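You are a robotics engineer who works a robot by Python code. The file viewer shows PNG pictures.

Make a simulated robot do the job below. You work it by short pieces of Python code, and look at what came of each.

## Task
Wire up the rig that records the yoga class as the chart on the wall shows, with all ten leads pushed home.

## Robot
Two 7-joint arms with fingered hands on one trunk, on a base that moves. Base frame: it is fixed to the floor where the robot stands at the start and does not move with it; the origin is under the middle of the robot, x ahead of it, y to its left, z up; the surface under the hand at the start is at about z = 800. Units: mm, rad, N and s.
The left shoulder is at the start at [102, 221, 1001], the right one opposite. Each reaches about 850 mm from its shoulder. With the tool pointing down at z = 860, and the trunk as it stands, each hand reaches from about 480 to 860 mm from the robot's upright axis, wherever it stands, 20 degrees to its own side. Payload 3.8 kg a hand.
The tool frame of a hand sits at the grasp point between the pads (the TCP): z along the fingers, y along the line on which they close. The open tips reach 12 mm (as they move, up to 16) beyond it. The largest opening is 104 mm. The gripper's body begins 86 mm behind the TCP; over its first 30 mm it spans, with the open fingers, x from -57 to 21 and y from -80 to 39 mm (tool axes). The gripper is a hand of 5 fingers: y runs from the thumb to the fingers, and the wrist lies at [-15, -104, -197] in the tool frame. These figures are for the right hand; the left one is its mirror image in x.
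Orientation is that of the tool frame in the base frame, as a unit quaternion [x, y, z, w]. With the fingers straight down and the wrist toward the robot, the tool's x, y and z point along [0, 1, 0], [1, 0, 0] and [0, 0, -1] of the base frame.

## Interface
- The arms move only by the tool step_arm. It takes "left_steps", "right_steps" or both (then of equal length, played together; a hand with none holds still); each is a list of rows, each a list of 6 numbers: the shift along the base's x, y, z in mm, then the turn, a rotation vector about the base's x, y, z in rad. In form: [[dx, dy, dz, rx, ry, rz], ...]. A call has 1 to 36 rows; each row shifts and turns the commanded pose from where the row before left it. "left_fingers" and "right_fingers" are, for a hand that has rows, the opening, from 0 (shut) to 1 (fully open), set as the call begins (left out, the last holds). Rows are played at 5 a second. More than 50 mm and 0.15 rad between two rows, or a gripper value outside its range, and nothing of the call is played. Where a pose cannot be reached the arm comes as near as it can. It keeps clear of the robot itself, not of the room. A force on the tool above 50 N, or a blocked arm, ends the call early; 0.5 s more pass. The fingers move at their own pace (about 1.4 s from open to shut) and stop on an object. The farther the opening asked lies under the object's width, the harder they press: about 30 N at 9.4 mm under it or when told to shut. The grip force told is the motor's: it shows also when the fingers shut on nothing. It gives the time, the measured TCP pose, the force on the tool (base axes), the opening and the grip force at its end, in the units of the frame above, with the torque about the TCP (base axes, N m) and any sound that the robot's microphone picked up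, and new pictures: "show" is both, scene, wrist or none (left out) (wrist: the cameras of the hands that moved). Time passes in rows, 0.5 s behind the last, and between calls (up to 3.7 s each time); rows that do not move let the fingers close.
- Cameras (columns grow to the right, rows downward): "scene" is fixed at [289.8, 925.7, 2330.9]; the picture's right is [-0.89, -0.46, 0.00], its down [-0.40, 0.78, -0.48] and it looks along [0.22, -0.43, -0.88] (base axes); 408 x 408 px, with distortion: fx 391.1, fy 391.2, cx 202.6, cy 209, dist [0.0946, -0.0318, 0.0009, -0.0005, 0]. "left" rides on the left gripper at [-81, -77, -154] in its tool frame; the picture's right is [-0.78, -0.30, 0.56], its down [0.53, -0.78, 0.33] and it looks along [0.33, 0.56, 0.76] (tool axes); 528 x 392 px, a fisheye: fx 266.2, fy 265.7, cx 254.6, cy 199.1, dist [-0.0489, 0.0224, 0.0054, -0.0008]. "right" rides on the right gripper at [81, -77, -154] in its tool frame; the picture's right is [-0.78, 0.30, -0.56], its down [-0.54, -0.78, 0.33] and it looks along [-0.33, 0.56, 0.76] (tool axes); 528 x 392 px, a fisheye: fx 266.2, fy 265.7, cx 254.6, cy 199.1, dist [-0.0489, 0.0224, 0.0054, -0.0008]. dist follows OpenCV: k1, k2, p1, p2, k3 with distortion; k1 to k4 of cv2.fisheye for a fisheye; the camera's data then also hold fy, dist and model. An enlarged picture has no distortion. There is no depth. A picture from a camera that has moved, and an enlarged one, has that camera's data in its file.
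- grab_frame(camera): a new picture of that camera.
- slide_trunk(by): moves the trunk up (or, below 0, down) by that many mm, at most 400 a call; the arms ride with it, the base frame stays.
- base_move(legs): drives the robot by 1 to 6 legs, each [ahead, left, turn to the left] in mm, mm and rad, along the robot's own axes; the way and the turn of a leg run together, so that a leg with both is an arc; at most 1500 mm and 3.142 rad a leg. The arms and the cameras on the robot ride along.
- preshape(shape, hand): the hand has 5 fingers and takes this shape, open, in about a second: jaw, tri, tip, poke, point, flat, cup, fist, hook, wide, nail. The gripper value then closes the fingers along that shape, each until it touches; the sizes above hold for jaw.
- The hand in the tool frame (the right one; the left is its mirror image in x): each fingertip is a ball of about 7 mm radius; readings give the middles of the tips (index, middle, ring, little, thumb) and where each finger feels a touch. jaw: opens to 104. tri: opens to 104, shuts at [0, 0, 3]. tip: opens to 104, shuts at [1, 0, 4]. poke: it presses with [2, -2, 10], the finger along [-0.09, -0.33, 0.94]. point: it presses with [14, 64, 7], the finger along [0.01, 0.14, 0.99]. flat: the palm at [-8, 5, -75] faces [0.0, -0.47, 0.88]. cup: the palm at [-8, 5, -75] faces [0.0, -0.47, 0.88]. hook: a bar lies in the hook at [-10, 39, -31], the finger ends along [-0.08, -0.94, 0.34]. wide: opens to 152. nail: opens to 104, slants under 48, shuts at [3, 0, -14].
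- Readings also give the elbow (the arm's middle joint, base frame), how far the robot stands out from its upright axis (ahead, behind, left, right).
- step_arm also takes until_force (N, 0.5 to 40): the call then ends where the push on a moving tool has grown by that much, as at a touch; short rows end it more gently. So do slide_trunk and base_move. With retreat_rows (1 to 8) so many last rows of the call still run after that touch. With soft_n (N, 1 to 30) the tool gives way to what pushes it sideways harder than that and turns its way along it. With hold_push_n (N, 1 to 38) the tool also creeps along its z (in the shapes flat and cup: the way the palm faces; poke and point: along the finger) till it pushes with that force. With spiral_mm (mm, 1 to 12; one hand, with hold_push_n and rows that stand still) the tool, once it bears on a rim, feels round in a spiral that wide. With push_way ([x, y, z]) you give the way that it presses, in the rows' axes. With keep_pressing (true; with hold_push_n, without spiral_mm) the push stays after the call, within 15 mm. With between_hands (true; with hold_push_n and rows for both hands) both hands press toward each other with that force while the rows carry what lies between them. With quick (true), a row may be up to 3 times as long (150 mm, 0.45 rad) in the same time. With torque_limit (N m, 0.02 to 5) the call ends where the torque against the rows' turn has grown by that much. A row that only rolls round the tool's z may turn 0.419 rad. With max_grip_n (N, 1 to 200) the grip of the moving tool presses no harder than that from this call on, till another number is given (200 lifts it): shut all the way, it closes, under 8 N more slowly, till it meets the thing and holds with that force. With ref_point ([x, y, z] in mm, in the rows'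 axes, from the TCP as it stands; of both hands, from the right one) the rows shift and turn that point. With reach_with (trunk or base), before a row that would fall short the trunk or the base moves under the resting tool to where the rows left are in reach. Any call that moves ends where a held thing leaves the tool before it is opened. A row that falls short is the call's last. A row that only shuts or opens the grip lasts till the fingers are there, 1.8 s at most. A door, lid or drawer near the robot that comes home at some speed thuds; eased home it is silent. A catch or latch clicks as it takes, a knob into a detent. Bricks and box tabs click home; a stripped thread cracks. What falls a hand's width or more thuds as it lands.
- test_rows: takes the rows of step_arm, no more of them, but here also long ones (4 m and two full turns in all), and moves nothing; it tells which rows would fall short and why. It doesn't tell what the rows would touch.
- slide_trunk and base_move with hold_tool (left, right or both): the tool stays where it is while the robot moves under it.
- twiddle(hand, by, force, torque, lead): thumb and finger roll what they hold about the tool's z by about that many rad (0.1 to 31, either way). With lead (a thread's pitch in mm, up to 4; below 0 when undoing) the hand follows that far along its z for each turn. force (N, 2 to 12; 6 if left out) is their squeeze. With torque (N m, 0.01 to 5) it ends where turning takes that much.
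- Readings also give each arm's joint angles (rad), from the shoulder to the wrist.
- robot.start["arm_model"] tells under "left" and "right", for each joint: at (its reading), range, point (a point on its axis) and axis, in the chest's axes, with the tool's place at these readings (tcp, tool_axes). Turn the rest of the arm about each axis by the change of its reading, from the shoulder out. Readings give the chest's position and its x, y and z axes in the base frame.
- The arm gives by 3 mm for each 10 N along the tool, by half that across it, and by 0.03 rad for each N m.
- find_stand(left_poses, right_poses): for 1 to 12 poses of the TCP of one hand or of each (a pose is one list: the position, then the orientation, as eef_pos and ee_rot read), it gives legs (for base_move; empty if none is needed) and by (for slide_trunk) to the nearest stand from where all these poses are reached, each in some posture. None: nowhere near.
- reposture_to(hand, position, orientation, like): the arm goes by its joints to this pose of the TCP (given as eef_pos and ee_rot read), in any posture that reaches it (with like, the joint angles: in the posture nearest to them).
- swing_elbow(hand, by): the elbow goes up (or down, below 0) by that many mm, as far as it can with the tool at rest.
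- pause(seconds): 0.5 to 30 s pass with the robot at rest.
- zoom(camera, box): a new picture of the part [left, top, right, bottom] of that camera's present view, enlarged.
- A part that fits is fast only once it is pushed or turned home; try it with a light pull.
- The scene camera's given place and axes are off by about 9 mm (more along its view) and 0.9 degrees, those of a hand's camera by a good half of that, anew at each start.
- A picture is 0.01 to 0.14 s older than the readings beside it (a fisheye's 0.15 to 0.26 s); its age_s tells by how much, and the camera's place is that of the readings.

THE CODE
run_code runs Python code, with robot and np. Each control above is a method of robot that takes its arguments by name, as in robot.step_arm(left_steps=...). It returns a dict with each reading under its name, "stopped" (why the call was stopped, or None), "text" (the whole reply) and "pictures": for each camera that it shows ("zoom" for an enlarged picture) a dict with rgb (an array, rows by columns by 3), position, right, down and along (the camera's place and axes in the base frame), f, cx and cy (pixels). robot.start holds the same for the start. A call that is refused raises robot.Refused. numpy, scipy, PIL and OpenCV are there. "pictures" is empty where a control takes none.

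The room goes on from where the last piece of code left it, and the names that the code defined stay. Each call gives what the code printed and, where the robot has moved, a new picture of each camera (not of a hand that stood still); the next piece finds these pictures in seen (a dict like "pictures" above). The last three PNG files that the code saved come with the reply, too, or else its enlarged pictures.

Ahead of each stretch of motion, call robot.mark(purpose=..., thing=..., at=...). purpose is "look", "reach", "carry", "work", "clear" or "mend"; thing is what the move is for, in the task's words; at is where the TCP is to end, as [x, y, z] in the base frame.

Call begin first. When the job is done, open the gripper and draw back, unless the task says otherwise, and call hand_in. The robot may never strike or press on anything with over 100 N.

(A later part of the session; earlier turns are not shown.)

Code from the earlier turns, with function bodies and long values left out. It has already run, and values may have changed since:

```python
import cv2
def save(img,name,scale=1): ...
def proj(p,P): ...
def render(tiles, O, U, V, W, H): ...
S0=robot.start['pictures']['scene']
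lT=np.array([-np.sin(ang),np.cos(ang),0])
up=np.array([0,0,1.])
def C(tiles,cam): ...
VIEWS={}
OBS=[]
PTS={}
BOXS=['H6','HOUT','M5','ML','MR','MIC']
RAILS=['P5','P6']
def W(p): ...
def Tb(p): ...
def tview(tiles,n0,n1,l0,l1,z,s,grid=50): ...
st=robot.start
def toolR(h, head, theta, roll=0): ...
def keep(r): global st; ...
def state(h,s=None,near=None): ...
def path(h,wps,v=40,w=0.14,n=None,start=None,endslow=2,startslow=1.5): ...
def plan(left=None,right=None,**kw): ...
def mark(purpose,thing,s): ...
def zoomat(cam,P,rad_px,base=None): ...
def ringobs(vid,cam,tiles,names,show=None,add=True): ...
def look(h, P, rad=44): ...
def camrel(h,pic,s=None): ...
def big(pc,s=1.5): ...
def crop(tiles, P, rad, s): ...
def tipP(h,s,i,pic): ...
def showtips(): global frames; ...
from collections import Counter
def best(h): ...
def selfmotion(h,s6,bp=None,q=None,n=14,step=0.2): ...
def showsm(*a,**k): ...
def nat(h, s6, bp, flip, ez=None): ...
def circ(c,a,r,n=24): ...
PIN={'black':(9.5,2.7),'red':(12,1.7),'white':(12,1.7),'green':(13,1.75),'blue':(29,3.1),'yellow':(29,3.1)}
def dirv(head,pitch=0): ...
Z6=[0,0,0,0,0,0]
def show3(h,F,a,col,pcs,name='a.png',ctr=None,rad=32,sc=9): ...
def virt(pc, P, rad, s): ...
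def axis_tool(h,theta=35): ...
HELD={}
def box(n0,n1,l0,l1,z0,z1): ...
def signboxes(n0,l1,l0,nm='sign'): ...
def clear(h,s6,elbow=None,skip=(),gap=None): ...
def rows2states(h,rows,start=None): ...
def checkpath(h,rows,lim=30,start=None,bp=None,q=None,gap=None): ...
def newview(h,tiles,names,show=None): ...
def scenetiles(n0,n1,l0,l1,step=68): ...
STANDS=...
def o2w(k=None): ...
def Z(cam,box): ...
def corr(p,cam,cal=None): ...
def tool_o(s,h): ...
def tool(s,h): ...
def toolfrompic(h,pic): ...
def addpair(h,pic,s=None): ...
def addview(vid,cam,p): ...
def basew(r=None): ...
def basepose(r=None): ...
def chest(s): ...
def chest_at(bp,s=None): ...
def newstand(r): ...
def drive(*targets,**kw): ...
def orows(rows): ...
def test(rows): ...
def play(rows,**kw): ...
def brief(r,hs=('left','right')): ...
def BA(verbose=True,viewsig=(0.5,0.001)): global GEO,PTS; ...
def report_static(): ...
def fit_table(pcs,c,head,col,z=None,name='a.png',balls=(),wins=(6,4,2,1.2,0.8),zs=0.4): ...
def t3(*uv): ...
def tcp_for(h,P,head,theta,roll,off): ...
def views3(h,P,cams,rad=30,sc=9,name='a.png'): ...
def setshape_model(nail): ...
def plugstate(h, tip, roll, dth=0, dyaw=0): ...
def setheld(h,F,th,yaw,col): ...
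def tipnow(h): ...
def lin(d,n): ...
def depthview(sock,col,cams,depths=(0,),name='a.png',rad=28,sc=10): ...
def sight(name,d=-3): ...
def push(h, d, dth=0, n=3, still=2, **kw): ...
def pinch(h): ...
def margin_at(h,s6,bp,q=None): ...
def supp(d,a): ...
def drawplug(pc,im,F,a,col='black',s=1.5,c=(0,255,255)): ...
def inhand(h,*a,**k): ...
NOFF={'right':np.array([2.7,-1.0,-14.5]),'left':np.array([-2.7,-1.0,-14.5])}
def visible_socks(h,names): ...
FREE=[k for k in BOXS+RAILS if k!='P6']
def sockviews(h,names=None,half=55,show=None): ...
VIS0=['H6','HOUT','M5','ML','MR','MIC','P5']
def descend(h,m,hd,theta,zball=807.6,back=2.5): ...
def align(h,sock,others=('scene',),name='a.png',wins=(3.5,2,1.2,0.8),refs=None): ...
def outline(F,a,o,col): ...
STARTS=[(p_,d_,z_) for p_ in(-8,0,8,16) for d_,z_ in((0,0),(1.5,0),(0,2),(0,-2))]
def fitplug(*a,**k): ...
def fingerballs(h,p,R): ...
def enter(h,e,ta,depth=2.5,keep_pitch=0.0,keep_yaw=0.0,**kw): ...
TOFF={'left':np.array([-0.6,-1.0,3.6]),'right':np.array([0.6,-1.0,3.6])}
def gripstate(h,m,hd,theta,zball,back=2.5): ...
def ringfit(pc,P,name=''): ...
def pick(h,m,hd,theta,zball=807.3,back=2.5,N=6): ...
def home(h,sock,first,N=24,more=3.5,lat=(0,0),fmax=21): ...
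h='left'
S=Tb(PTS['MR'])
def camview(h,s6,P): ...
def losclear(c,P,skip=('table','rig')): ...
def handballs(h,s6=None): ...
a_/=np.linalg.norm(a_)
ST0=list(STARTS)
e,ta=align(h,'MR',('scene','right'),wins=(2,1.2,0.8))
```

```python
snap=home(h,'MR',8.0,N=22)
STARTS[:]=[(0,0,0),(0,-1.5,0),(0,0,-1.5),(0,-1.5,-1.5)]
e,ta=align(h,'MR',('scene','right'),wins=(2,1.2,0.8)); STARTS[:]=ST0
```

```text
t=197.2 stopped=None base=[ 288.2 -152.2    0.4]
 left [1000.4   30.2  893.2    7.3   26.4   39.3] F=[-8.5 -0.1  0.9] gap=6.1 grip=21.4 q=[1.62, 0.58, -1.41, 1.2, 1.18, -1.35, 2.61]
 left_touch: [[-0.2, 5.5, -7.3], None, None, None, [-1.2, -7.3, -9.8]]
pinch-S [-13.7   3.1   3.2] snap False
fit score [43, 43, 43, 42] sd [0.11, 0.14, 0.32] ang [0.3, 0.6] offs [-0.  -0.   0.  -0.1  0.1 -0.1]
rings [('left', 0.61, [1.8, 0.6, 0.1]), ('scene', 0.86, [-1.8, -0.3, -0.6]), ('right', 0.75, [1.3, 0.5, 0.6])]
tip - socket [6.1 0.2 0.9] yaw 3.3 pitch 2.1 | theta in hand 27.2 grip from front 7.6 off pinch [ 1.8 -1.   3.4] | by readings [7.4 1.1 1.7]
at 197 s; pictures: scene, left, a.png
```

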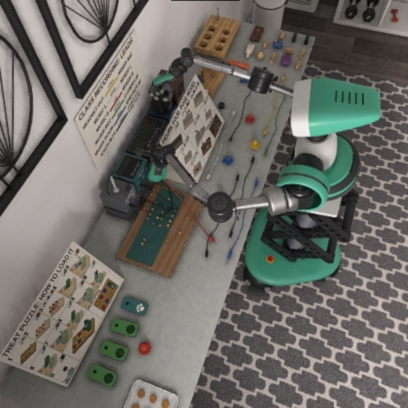

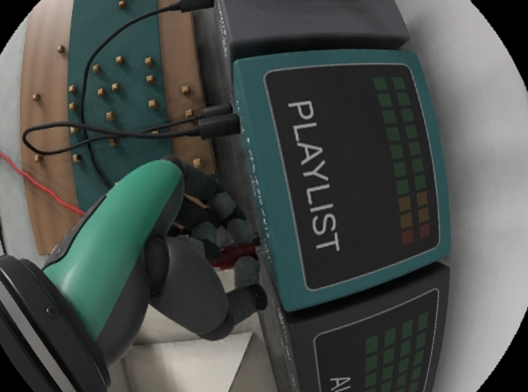

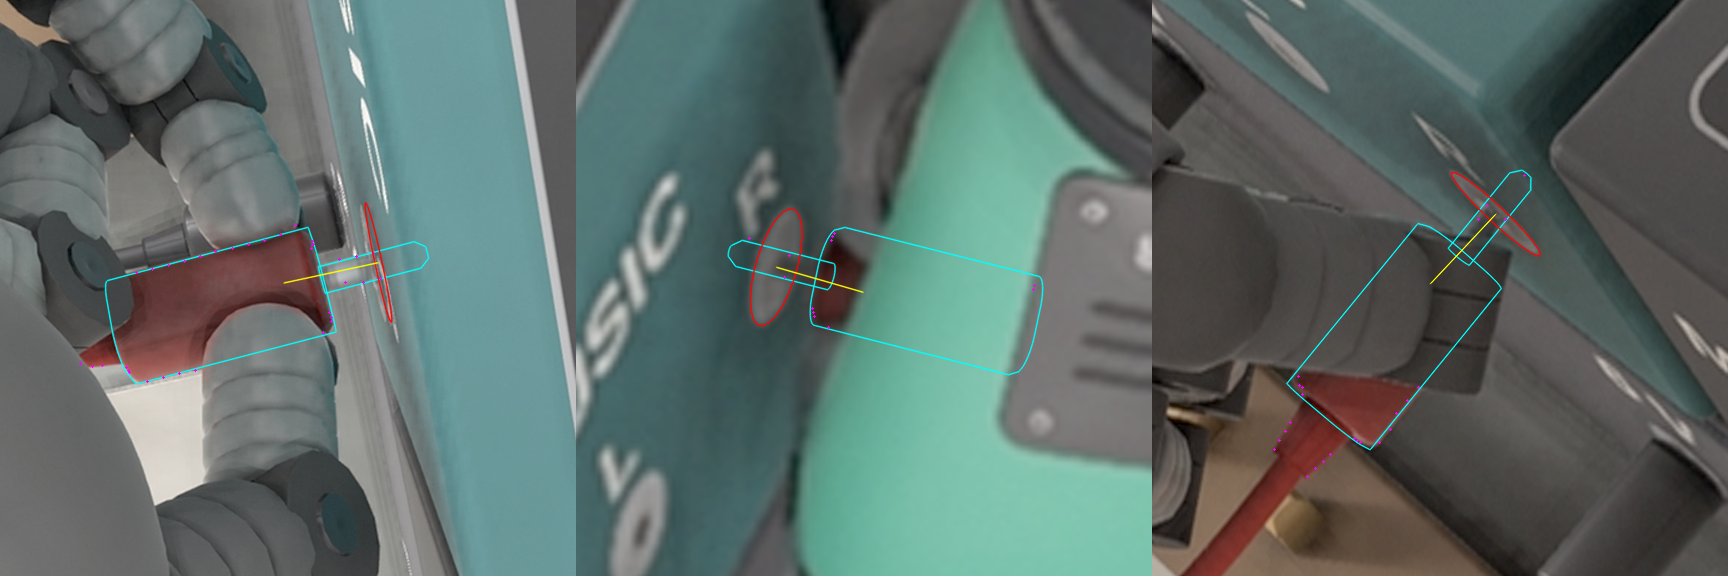

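```python
def regrip_state(h,sock,depth,col,grip=17,bias=(0,0,0),head=0,theta=24,roll=35,u=0.5):
    S=Tb(PTS[sock]); R=toolR(h,head,theta,roll); R0=toolR(h,head,0,roll)
    P=S+[-(PIN[col][0]-depth)-grip,0,0]+np.array(bias)-u*Tb(R0[:,2])
    return tcp_for(h,P,head,theta,roll,(NOFF if st[h+'_shape']=='nail' else TOFF)[h])
sg=regrip_state(h,'MR',6.1,'red',17,(1.3,0.9,0.8),1.5,26,39.3,0.7); s=state(h); print(s,sg)
# the commanded pose lies ahead of the measured one by the arm's give under the push
give=np.array([8.5*0.24,0,-0.9])
rows=lin([-3,0,0],1)+path(h,[sg],start=s+np.r_[give,0,0,0]+[-3,0,0,0,0,0],n=3)+[Z6]
mark('mend','red plug: grip further back',sg)
r=play({'left_steps':rows},left_fingers=0.18); print('pinch-S',pinch(h)-S)
depthview('MR','red',['left','scene','right'],(6.1,))
```

```text
[1000.4   30.2  893.2    7.3   26.4   39.3] [990.3  28.  891.5   1.5  26.   39.3]
t=198.7 stopped=None base=[ 288.3 -152.2    0.4]
 left [991.7  27.9 891.7   2.1  25.5  39.6] F=[ 0.6 -0.1 -0.4] gap=18.9 grip=0.0 q=[1.61, 0.62, -1.39, 1.24, 1.21, -1.34, 2.51]
pinch-S [-21.7   2.2   0.5]
at 199 s; pictures: scene, left, a.png
```

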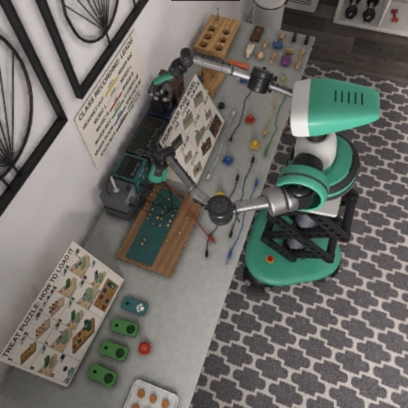

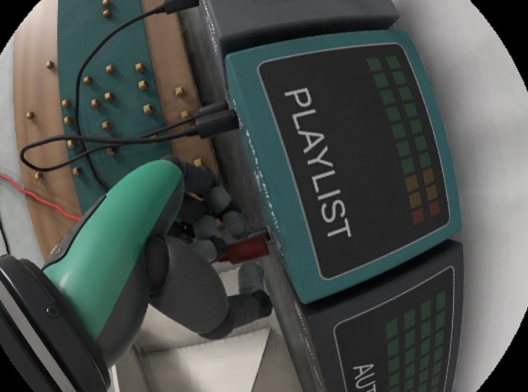

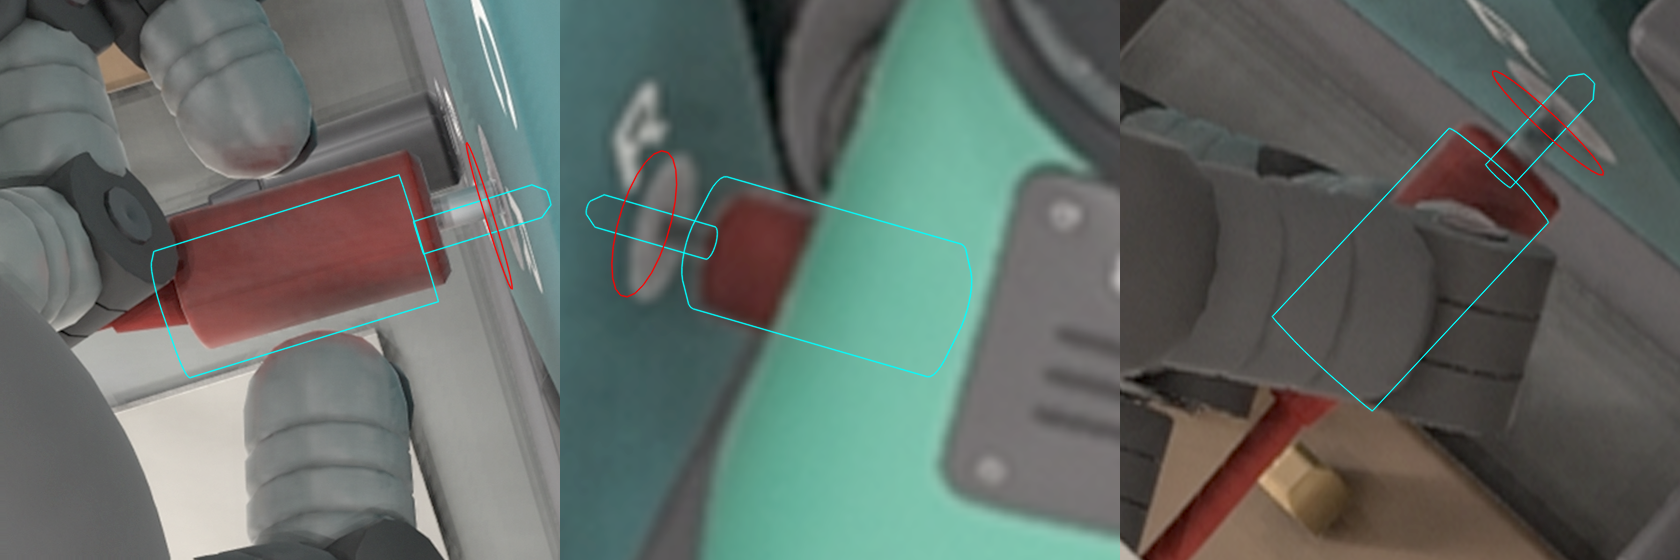

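```python
mark('work','red lead: press home in MUSIC R',state(h)+[8,0,0,0,0,0])
r=play({'left_steps':[Z6]*2+lin([14,0,0],6)+[Z6]*2},left_fingers=0.0,max_grip_n=24); print('pinch-S',pinch(h)-S)
depthview('MR','red',['left','scene','right'],(13.4,))
```

```text
t=202.1 stopped=None base=[ 288.3 -152.2    0.4]
 left [1002.4   28.5  890.7    2.4   25.3   39.6] F=[-12.2  -0.3  -0.2] gap=7.5 grip=24.2 q=[1.61, 0.58, -1.39, 1.16, 1.21, -1.33, 2.48]
 left_touch: [[-3.5, 6.3, -12.2], None, None, None, [-2.3, -4.8, -13.0]]
 heard: snap
pinch-S [-11.8   1.9   0.6]
at 202 s; pictures: scene, left, a.png
```

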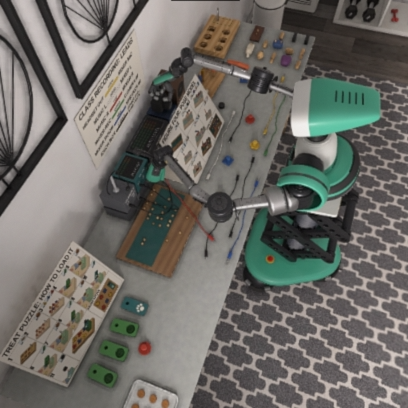

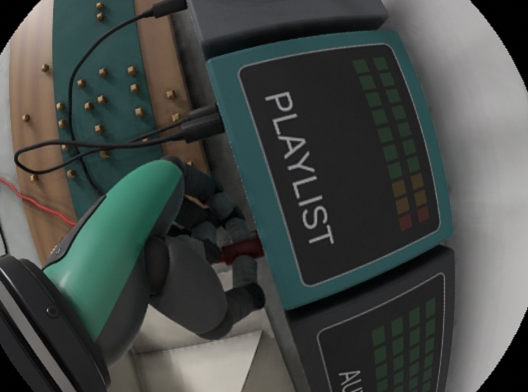

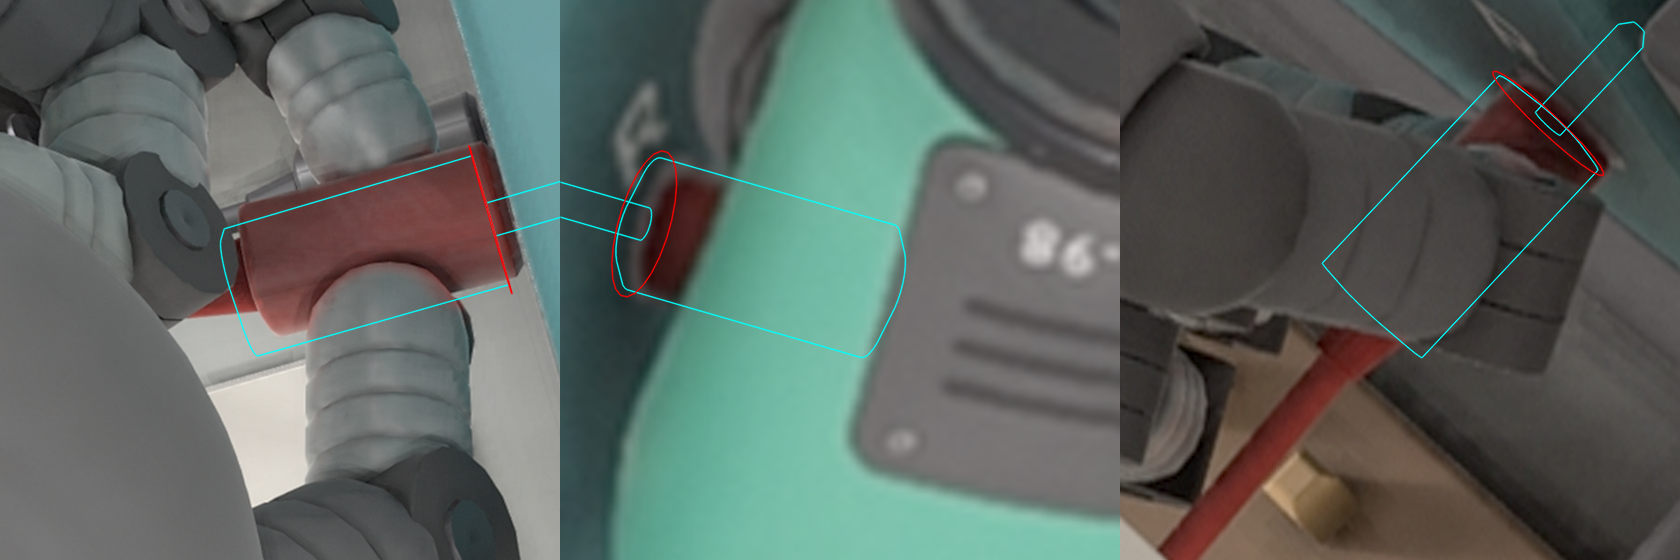

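```python
s=state(h); mark('work','red lead in MUSIC R: light pull to check',s+[-5,0,0,0,0,0])
r=play({'left_steps':lin([-8.5,0,0],3)+[Z6]*2})
s=state(h); us=np.array([0.5,0,0.866]); EDGE=np.array([947,-217,1064.])
wl=[s+[-8,10,18,0,0,0],[945,85,975,-2,24,35],[860,150,1060,-35,24,15],[790,175,1105,-60,24,0]]
wr=[[1015,-215,1105,94,12,12],np.r_[EDGE+50*us,90,0,30]]
rows=plan(left=wl,right=wr); rows={k:[Z6]+v for k,v in rows.items()}
checkpath('left',rows['left_steps'],gap=20); checkpath('right',rows['right_steps'],gap=20); ok=test(rows)
```

```text
t=203.1 stopped=None base=[ 288.6 -152.2    0.4]
 left [999.8  28.6 891.5   2.1  25.5  39.6] F=[3.2 0.5 0.1] gap=6.5 grip=24.1 q=[1.61, 0.59, -1.38, 1.2, 1.21, -1.34, 2.49]
 left_touch: [[-3.7, 6.4, -11.3], None, None, None, [-2.9, -6.4, -13.9]]
left rows 15 joint margin 0.33 {'rig': (4.9, 'tIP', 1), 'sign': (20.6, 'wrist', 1)}
right rows 15 joint margin -1.00 {}
test [15, 15] ['right hand would fall short: row 6, 7, 8, 9, 10, 11, 12, 13 (row 6: the arm is stretched; short by 6.0 mm and 0.052 rad; no clear posture reaches the last pose from here; it does with the base 200.0 mm ahead and 0.0 to the left; it does with the tool turned by [0.367, -0.332, -0.192] rad about the base axes; with reach_with the robot looks for a place from which the rows are in reach)']
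at 203 s; pictures: scene
```

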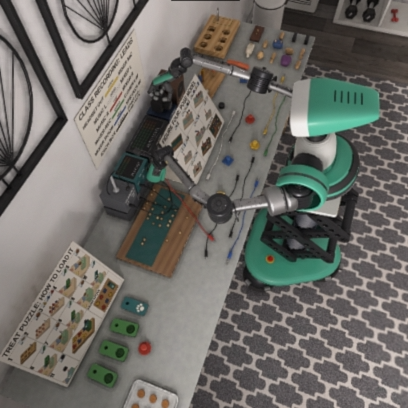

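```python
for ro,th in ((20,0),(15,0),(15,10),(12,0),(20,12)):
    wr=[[1005,-215,1100,94,15,5],[953,-217,1095,90,th,ro],[930,-217,1032,90,th,ro]]
    rows=plan(right=wr); print(ro,th); checkpath('right',rows['right_steps'],gap=30); test(rows)
# top edge of the sign from the scene camera and both hand cameras
ims=[]
for P in ([947,-8,1064],[947,-427,1064],[798,-8,802],[798,-427,802]):
    pc=corr(zoomat('scene',W(P),20,S0),'scene'); vp=virt(pc,W(P),25,6); im=vp['rgb'].copy(); cv2.drawMarker(im,(150,150),(0,255,255),cv2.MARKER_CROSS,12,1); ims.append(im)
save(np.hstack(ims),'a.png')
g=robot.grab_frame(camera='right')['pictures']['right']; g['stand']=len(STANDS)-1; save(Z('right',[0,170,400,392])['rgb'],'b.png',2)
```

```text
20 0
right rows 8 joint margin 0.25 {'sign': (-6.2, 'mDIP', 8)}
test [8] ['every row is in reach']
15 0
right rows 7 joint margin 0.29 {'sign': (-3.4, 'mDIP', 7)}
test [7] ['every row is in reach']
15 10
right rows 7 joint margin 0.33 {'sign': (-5.9, 'lPIP', 7)}
test [7] ['every row is in reach']
12 0
right rows 7 joint margin 0.31 {'sign': (-1.7, 'mDIP', 7)}
test [7] ['every row is in reach']
20 12
right rows 7 joint margin 0.30 {'cam': (29.6, 'iPIP', 7), 'sign': (-6.8, 'mDIP', 7)}
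test [7] ['every row is in reach']
at 203 s; pictures: scene, a.png, b.png
```

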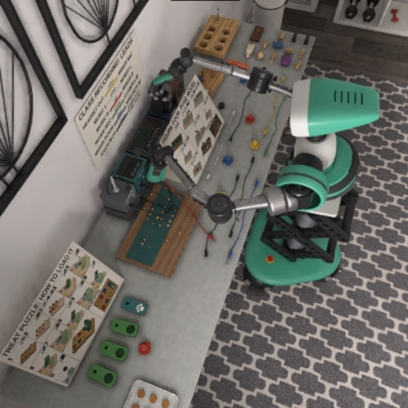

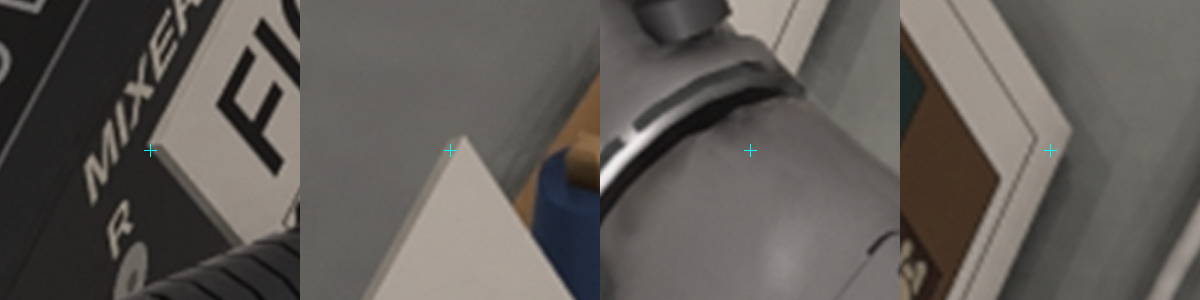

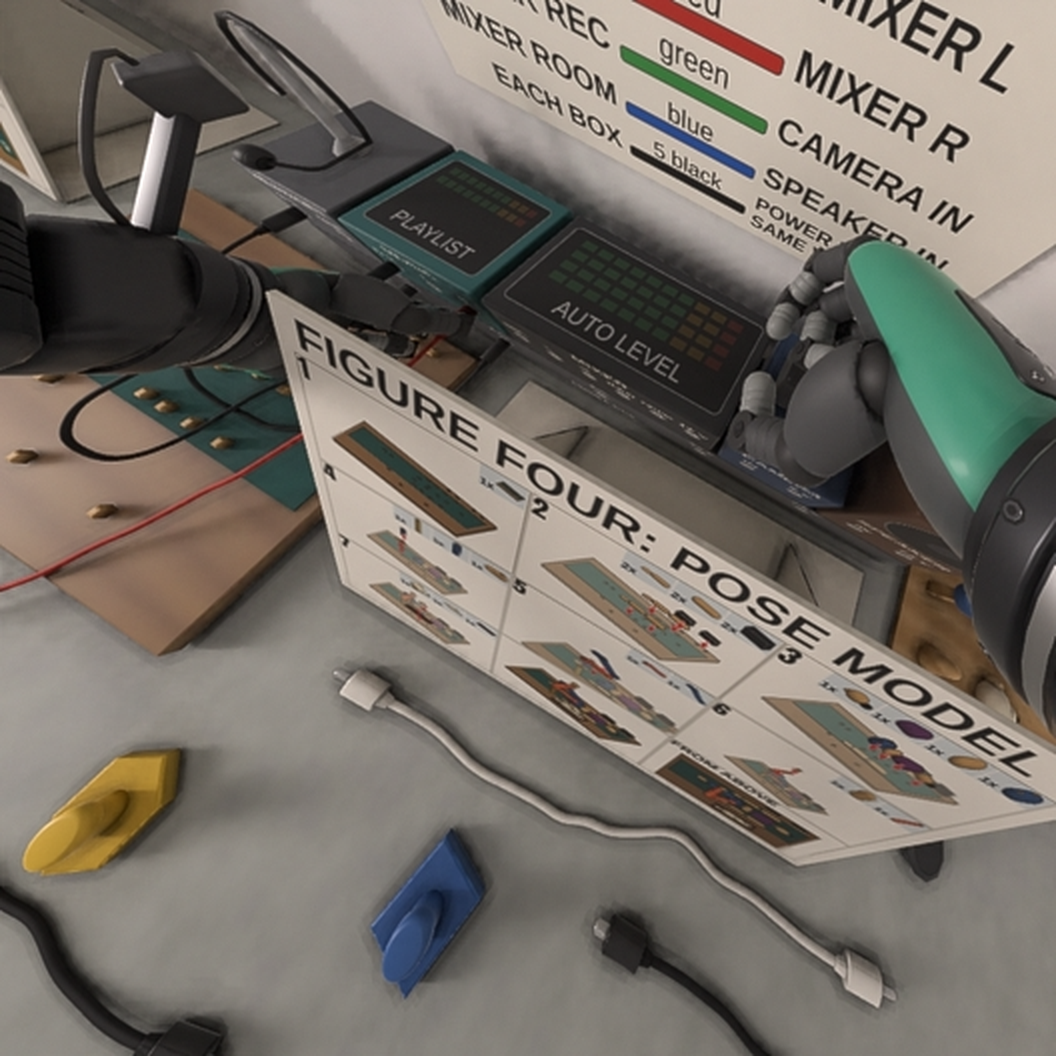

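```python
wr=[[1005,-215,1098,94,15,5],[955,-218,1097,90,0,20]]
rows=plan(left=wl,right=wr); rows={k:[Z6]+v for k,v in rows.items()}
checkpath('right',rows['right_steps'],gap=20)
if test(rows):
    mark('clear','red lead in MUSIC R',np.array(wl[-1]))
    r=play(rows,left_fingers=0.19)
    FREE.remove('MR'); VIS0.remove('MR')
    mark('reach','pose-model sign that covers the sockets',np.array([930,-218,1034.]))
    r=keep(robot.preshape(shape='jaw',hand='right')); brief(r,['right']); print(r['right_fingertips'])
    depthview('MR','red',['scene'],(13.4,),name='a.png')
```

```text
right rows 15 joint margin 0.30 {}
test [15, 15] ['every row is in reach']
t=207.5 stopped=None base=[ 288.4 -152.2    0.4]
 left [ 787.5  174.4 1103.5  -60.5   24.    -0.2] F=[ 0.4 -0.8  0.7] gap=20.5 grip=0.0 q=[1.88, 1.5, -1.18, 2.09, 1.4, -1.39, 1.24]
 right [ 955.5 -217.5 1096.7   89.8    0.3   19.7] F=[ 0.1 -0.1  0.2] gap=20.6 grip=0.0 q=[2.0, -0.03, -1.1, 0.42, 1.12, -1.7, 0.41]
t=208.4 stopped=None base=[ 288.3 -152.2    0.4]
 right [ 955.5 -217.2 1096.7   89.8    0.3   19.7] F=[ 0.  -0.7 -0.3] gap=97.8 grip=0.2 q=[2.0, -0.03, -1.1, 0.42, 1.12, -1.7, 0.41]
[[5.2, 56.0, 3.9], [-11.3, 55.3, 5.0], [-26.8, 50.1, 2.0], [-44.1, 45.7, -13.9], [0.7, -56.9, 1.7]]
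at 209 s; pictures: scene, right, left, a.png
```

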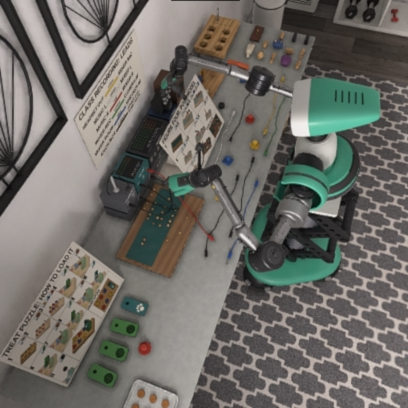

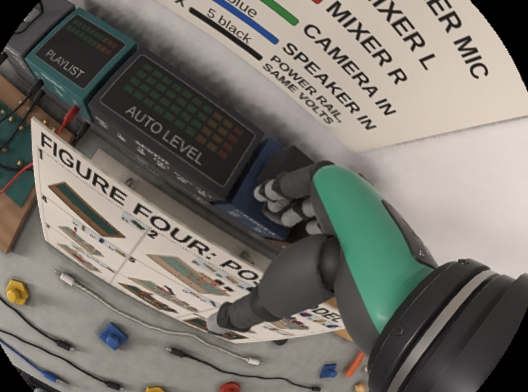

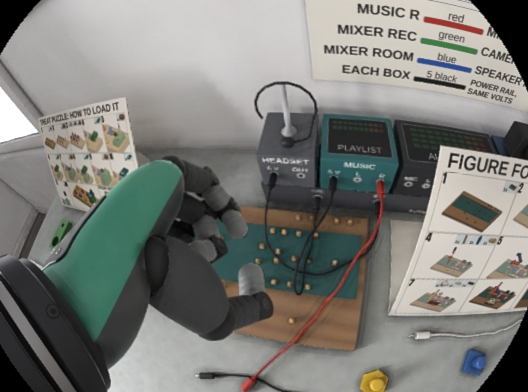

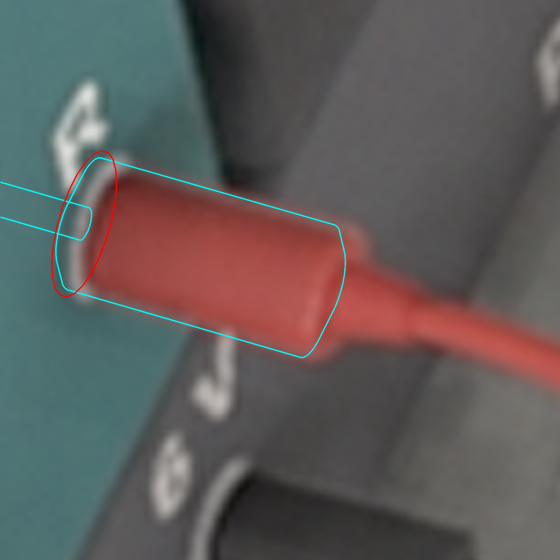

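```python
ims=[]
for c,P in (('left',[946,-8,1064]),('right',[946,-8,1064]),('right',[946,-150,1064]),('left',[798,-8,802]),('left',[988,-8,802])):
    pc=corr(look(c,W(P),44),c); vp=virt(pc,W(P),20,7); im=vp['rgb'].copy(); cv2.drawMarker(im,(140,140),(0,255,255),cv2.MARKER_CROSS,12,1); ims.append(im)
save(np.hstack(ims),'a.png')
tiles=scenetiles(480,800,100,900,90); save(tview(tiles,480,800,100,900,801,1.7),'b.png')
```

```text
at 209 s; pictures: a.png, b.png
```

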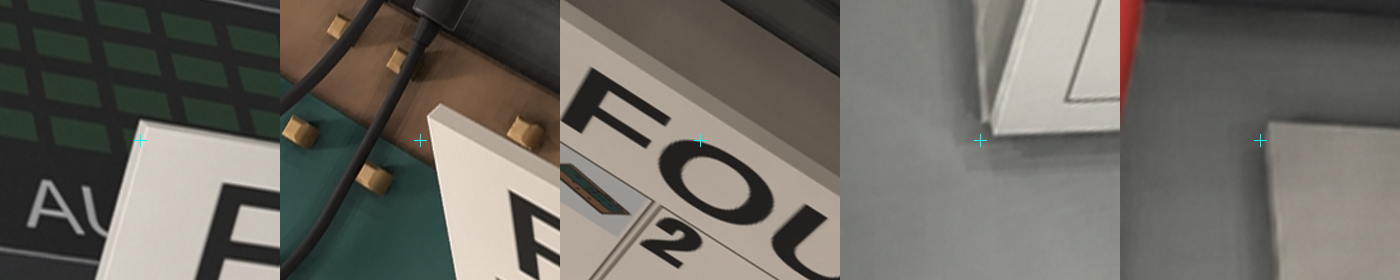

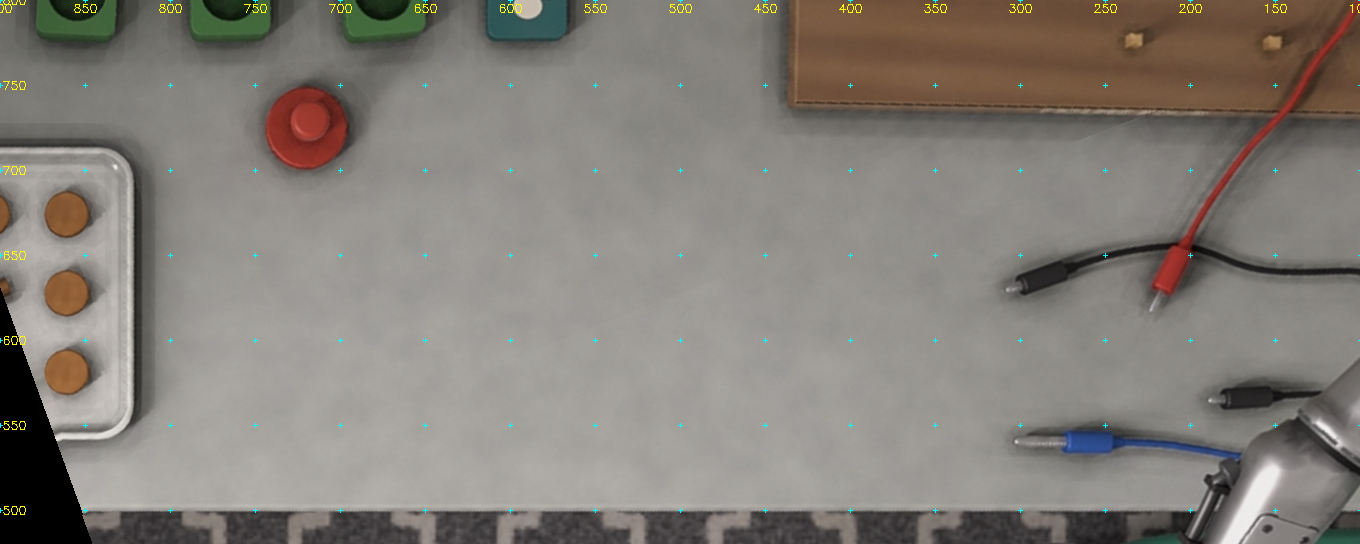

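```python
h='right'; sg=np.array([933.5,-219,1037,90,0,20.])
rows=plan(right=[sg],v=22); r=play({'right_steps':rows['right_steps']+[Z6]},right_fingers=0.45)
if abs(Tb(r['right_force'])).max()<3:
    r=play({'right_steps':[Z6]*4},right_fingers=0.0,max_grip_n=25); print(r['right_fingertips'])
    s=state(h); mark('carry','pose-model sign, out of the way',s+[-80,0,60,0,0,0])
    r=play({'right_steps':lin([-7,0,4.2],4)+[Z6]*2},until_force=12); print(r.get('right_torque'))
```

```text
t=210.3 stopped=None base=[ 288.3 -152.2    0.4]
 right [ 934.  -218.9 1036.3   90.3   -0.1   19.8] F=[0.4 0.1 0.2] gap=45.9 grip=0.1 q=[1.83, 0.22, -1.17, 0.92, 1.18, -1.7, 0.63]
t=213.4 stopped=None base=[ 288.3 -152.2    0.4]
 right [ 933.6 -218.9 1037.7   90.5    0.1   19.9] F=[-0.1 -0.   0.1] gap=0.0 grip=25.3 q=[1.83, 0.22, -1.17, 0.92, 1.18, -1.7, 0.63]
 right_touch: [[4.3, 1.7, 2.6], [-9.8, 1.5, 3.3], [-26.9, 0.5, 0.0], [-42.3, 1.3, -13.1], [-0.8, -2.0, 2.4]]
[[4.1, 6.0, 3.7], [-9.4, 4.6, 3.7], [-28.1, 4.2, 1.1], [-43.2, 6.0, -12.1], [1.4, -6.0, 1.9]]
t=215.1 stopped=None base=[ 288.3 -152.2    0.4]
 right [ 926.2 -219.9 1041.9   90.6    0.    20. ] F=[-0.6  0.3 -2.1] gap=0.0 grip=24.8 q=[1.83, 0.23, -1.16, 0.96, 1.18, -1.72, 0.65]
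 right_touch: [[7.7, 1.7, 3.9], [-10.0, 0.9, 2.4], [-28.4, -1.1, -0.2], [-43.0, -1.1, -12.7], [1.1, -2.4, 2.7]]
[0.12, 0.05, 0.12]
at 215 s; pictures: scene, right
```

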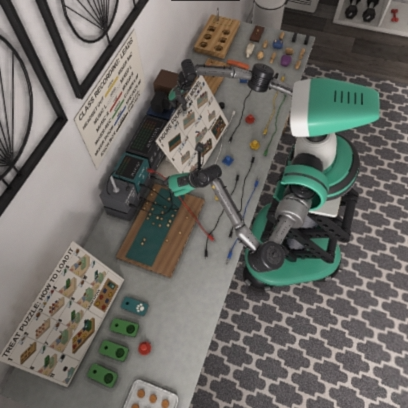

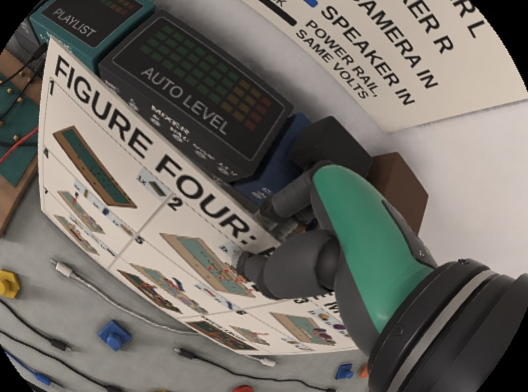

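```python
tiles=scenetiles(700,1250,-750,100,90); save(tview(tiles,700,1100,-600,100,801,1.6),'a.png'); save(tview(tiles,850,1050,-600,100,1068,1.6),'b.png')
save(Z('left',[330,120,528,392])['rgb'],'c.png',1.5)
```

```text
at 215 s; pictures: a.png, b.png, c.png
```

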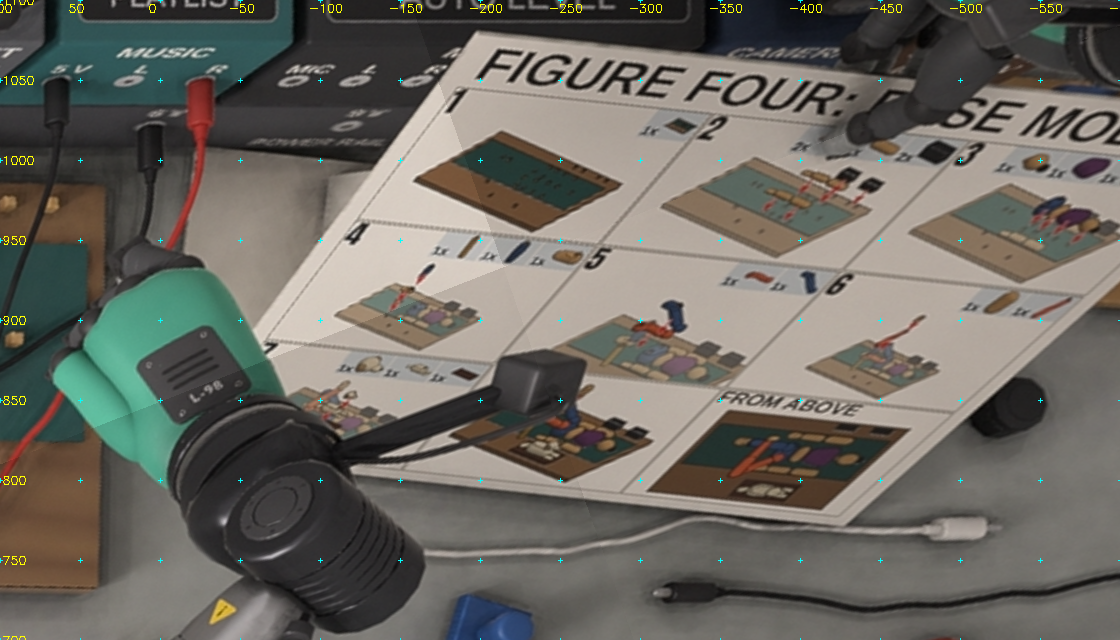

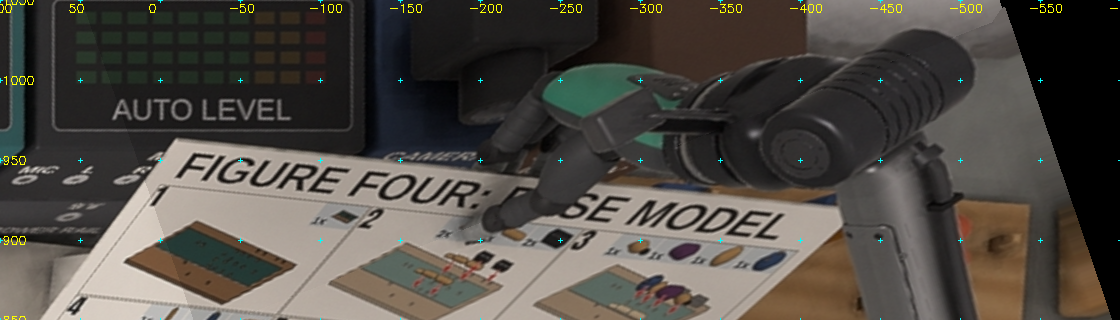

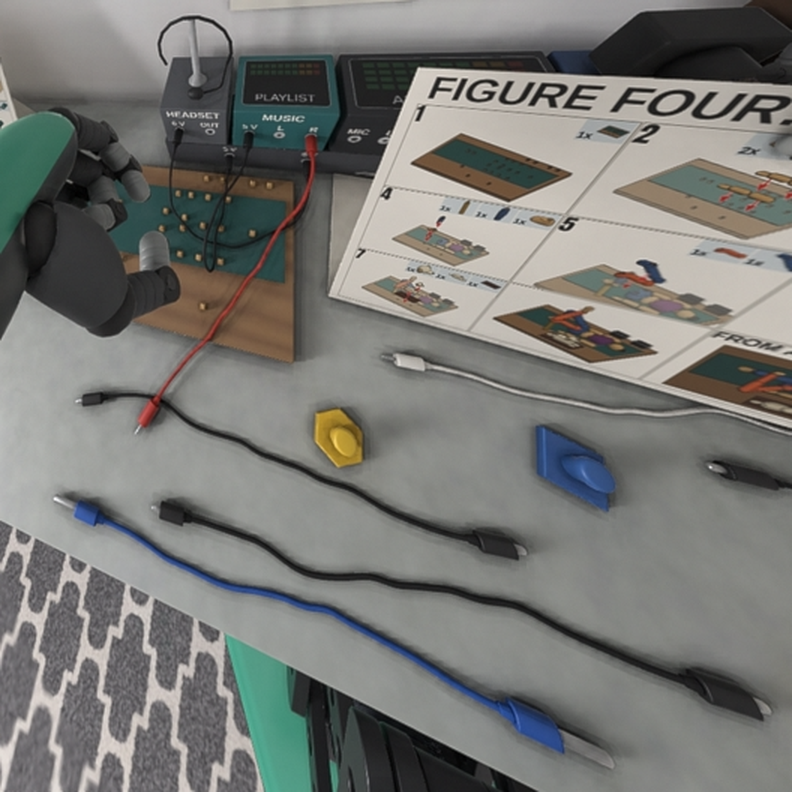

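```python
s=state(h)
wr=[[885,-220,1062,94,0,14],[846,-220,1076,96.5,0,8],[825,-222,1110,96.5,0,8],[790,-228,1150,96.5,0,8]]
rows=plan(right=wr,v=22); mark('carry','pose-model sign, out of the way',np.array(wr[-1]))
if test(rows):
    r=play({'right_steps':rows['right_steps']+[Z6]*2}); print(r.get('right_torque'))
    save(Z('left',[300,60,528,330])['rgb'],'c.png',1.5)
    save(Z('scene',[120,40,260,200])['rgb'],'b.png',2)
```

```text
test [10] ['every row is in reach']
t=217.5 stopped=None base=[ 288.3 -152.2    0.4]
 right [ 789.7 -227.1 1150.4   96.1   -0.2    8. ] F=[-0.5  0.3 -2.7] gap=0.0 grip=25.1 q=[2.05, 0.59, -1.18, 1.7, 1.45, -1.81, 0.97]
 right_touch: [[7.8, 2.2, 4.3], [-9.7, -0.7, 2.3], [-26.6, -3.9, -1.5], None, [0.3, -2.5, 3.0]]
[0.0, 0.01, 0.02]
at 218 s; pictures: scene, right, c.png, b.png
```

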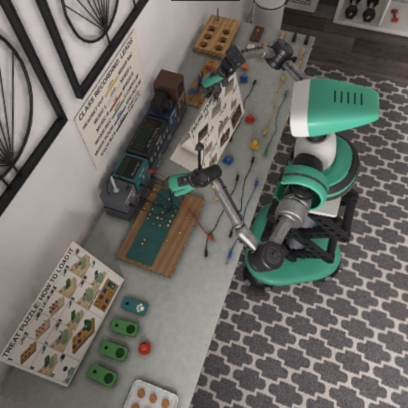

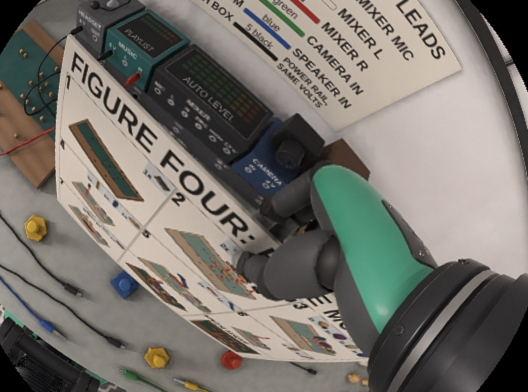

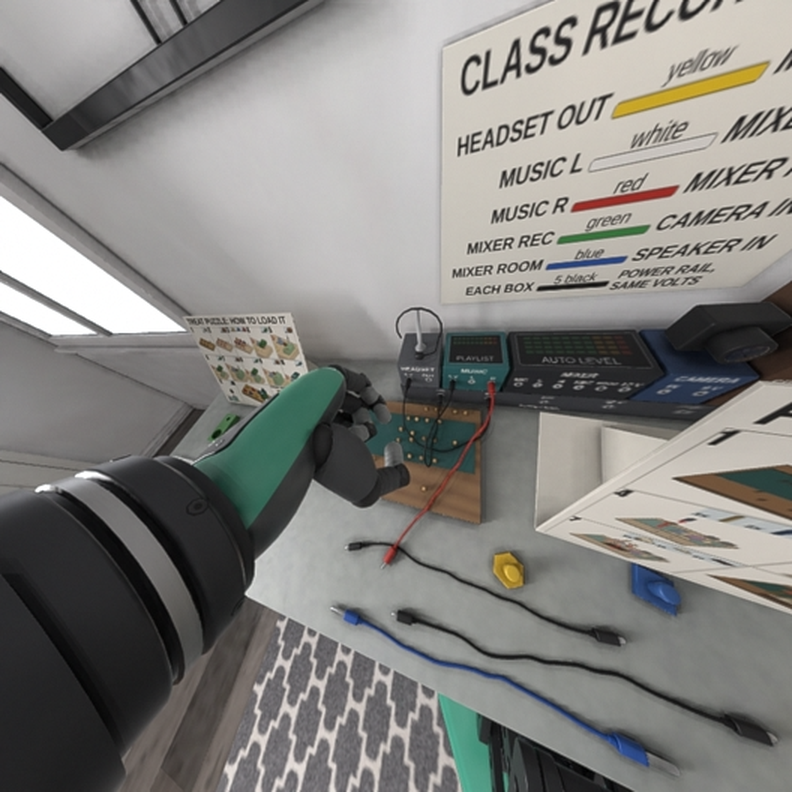

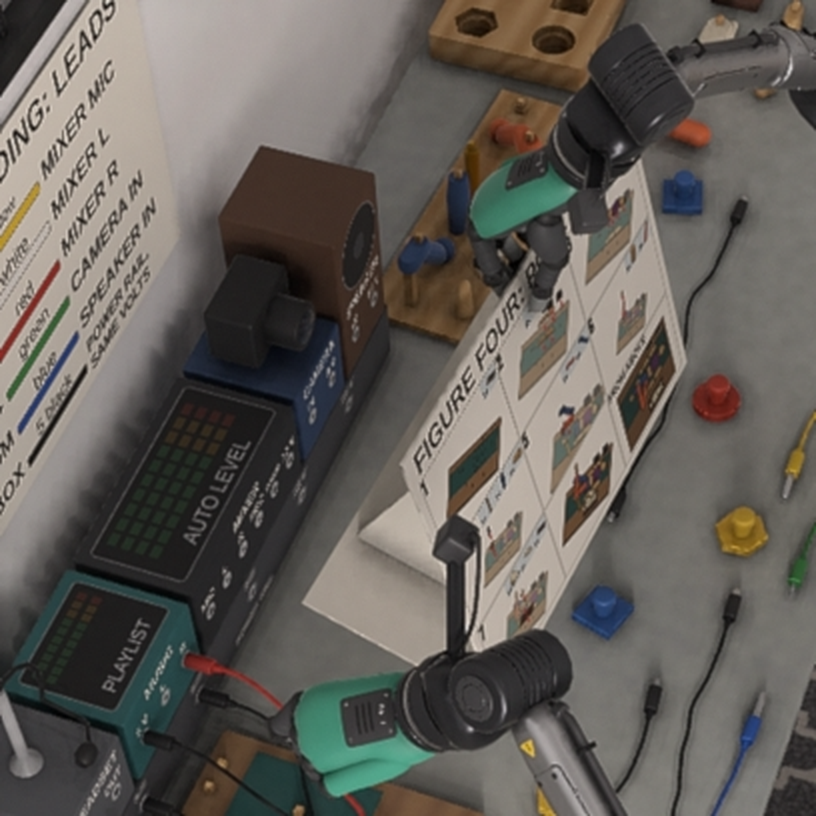

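```python
print(BOXS,RAILS)
print({k:Tb(PTS[k]).round(1).tolist() for k in BOXS+RAILS if k in PTS})
print(Counter(o[1] for o in OBS if o[1] in BOXS+RAILS)); print(list(VIEWS))
```

```text
['H6', 'HOUT', 'M5', 'ML', 'MR', 'MIC', 'XL', 'XR', 'REC', 'ROOM', 'X12', 'CIN', 'C9', 'SIN', 'S15'] ['P5', 'P6', 'P9', 'P12', 'P15']
{'H6': [1009.0, 225.3, 901.8], 'HOUT': [1009.0, 177.0, 901.7], 'M5': [1009.1, 118.9, 901.7], 'ML': [1009.1, 76.8, 901.7], 'MR': [1009.1, 34.8, 901.8], 'MIC': [1009.1, -19.4, 901.8], 'XL': [1009.1, -55.5, 901.7], 'XR': [1009.1, -91.8, 901.7], 'REC': [1009.2, -128.0, 901.7], 'ROOM': [1009.3, -164.1, 901.8], 'X12': [1009.3, -200.1, 901.7], 'CIN': [1009.3, -256.7, 901.7], 'C9': [1009.3, -304.7, 901.7], 'SIN': [1009.4, -365.1, 901.7], 'S15': [1009.4, -413.3, 901.7], 'P5': [1009.1, 147.2, 835.7], 'P6': [1009.1, 26.8, 835.7], 'P9': [1009.1, -93.9, 835.7], 'P12': [1009.3, -214.5, 835.7], 'P15': [1009.4, -334.9, 835.7]}
Counter({'ML': 13, 'M5': 12, 'MR': 11, 'P5': 10, 'MIC': 9, 'P6': 9, 'H6': 8, 'HOUT': 3, 'XL': 3, 'XR': 3, 'P9': 3, 'REC': 1, 'ROOM': 1, 'X12': 1, 'CIN': 1, 'C9': 1, 'SIN': 1, 'S15': 1, 'P12': 1, 'P15': 1})
['S', 'L0', 'R0', 'L1', 'R1', 'R2', 'L2', 'R7', 'L8', 'R9', 'L10', 'R11', 'L12', 'R13', 'L14', 'L15']
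at 218 s; pictures: none, as the robot has not moved
```

```python
hid=['MIC','XL','XR','REC','ROOM','X12','CIN','C9','SIN','S15','P9','P12','P15']
def rigtiles(l0=-440,l1=260,step=60):
    q=proj(corr(S0,'scene'),[W([1009,l,z]) for l in np.arange(l1-70,l0,-120) for z in (870,)]); return [Z('scene',[u-step/2,v-step/2,u+step/2,v+step/2]) for u,v in q]
ts=rigtiles()
o=ringobs('S','scene',ts,hid+['HOUT','ML'],show='a.png',add=False); print({k:(Tb(P-PTS[k]).round(1).tolist(),round(m,2)) for k,(P,m) in o.items()})
tc=C(ts,'scene'); save(render(tc,W([1009,260,960]),-lT/2,-up/2,1420,330),'b.png')
tr=[Z('right',[120+55*i,55+30*i,200+55*i,135+30*i]) for i in range(3)]; save(np.hstack([t['rgb'] for t in tr]),'c.png')
```

```text
{'MIC': ([-0.0, -3.3, -5.0], 0.86), 'XL': ([0.0, -3.3, -4.8], 0.9), 'XR': ([-0.0, -3.1, -4.9], 0.9), 'REC': ([0.0, -3.4, -5.2], 0.9), 'ROOM': ([-0.0, -3.6, -5.2], 0.86), 'X12': ([0.0, -3.9, -5.1], 0.87), 'CIN': ([0.0, -3.5, -5.2], 0.9), 'C9': ([0.0, -3.7, -5.2], 0.89), 'SIN': ([-0.0, -3.4, -4.7], 0.85), 'S15': ([0.0, -3.5, -4.8], 0.88), 'P9': ([-0.0, -3.3, -5.2], 0.88), 'P12': ([-0.0, -3.7, -5.6], 0.87), 'P15': ([-0.0, -4.0, -5.7], 0.87), 'HOUT': ([-0.0, -2.5, -4.4], 0.72), 'ML': ([-0.0, -2.8, -4.4], 0.91)}
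at 218 s; pictures: b.png, c.png
```

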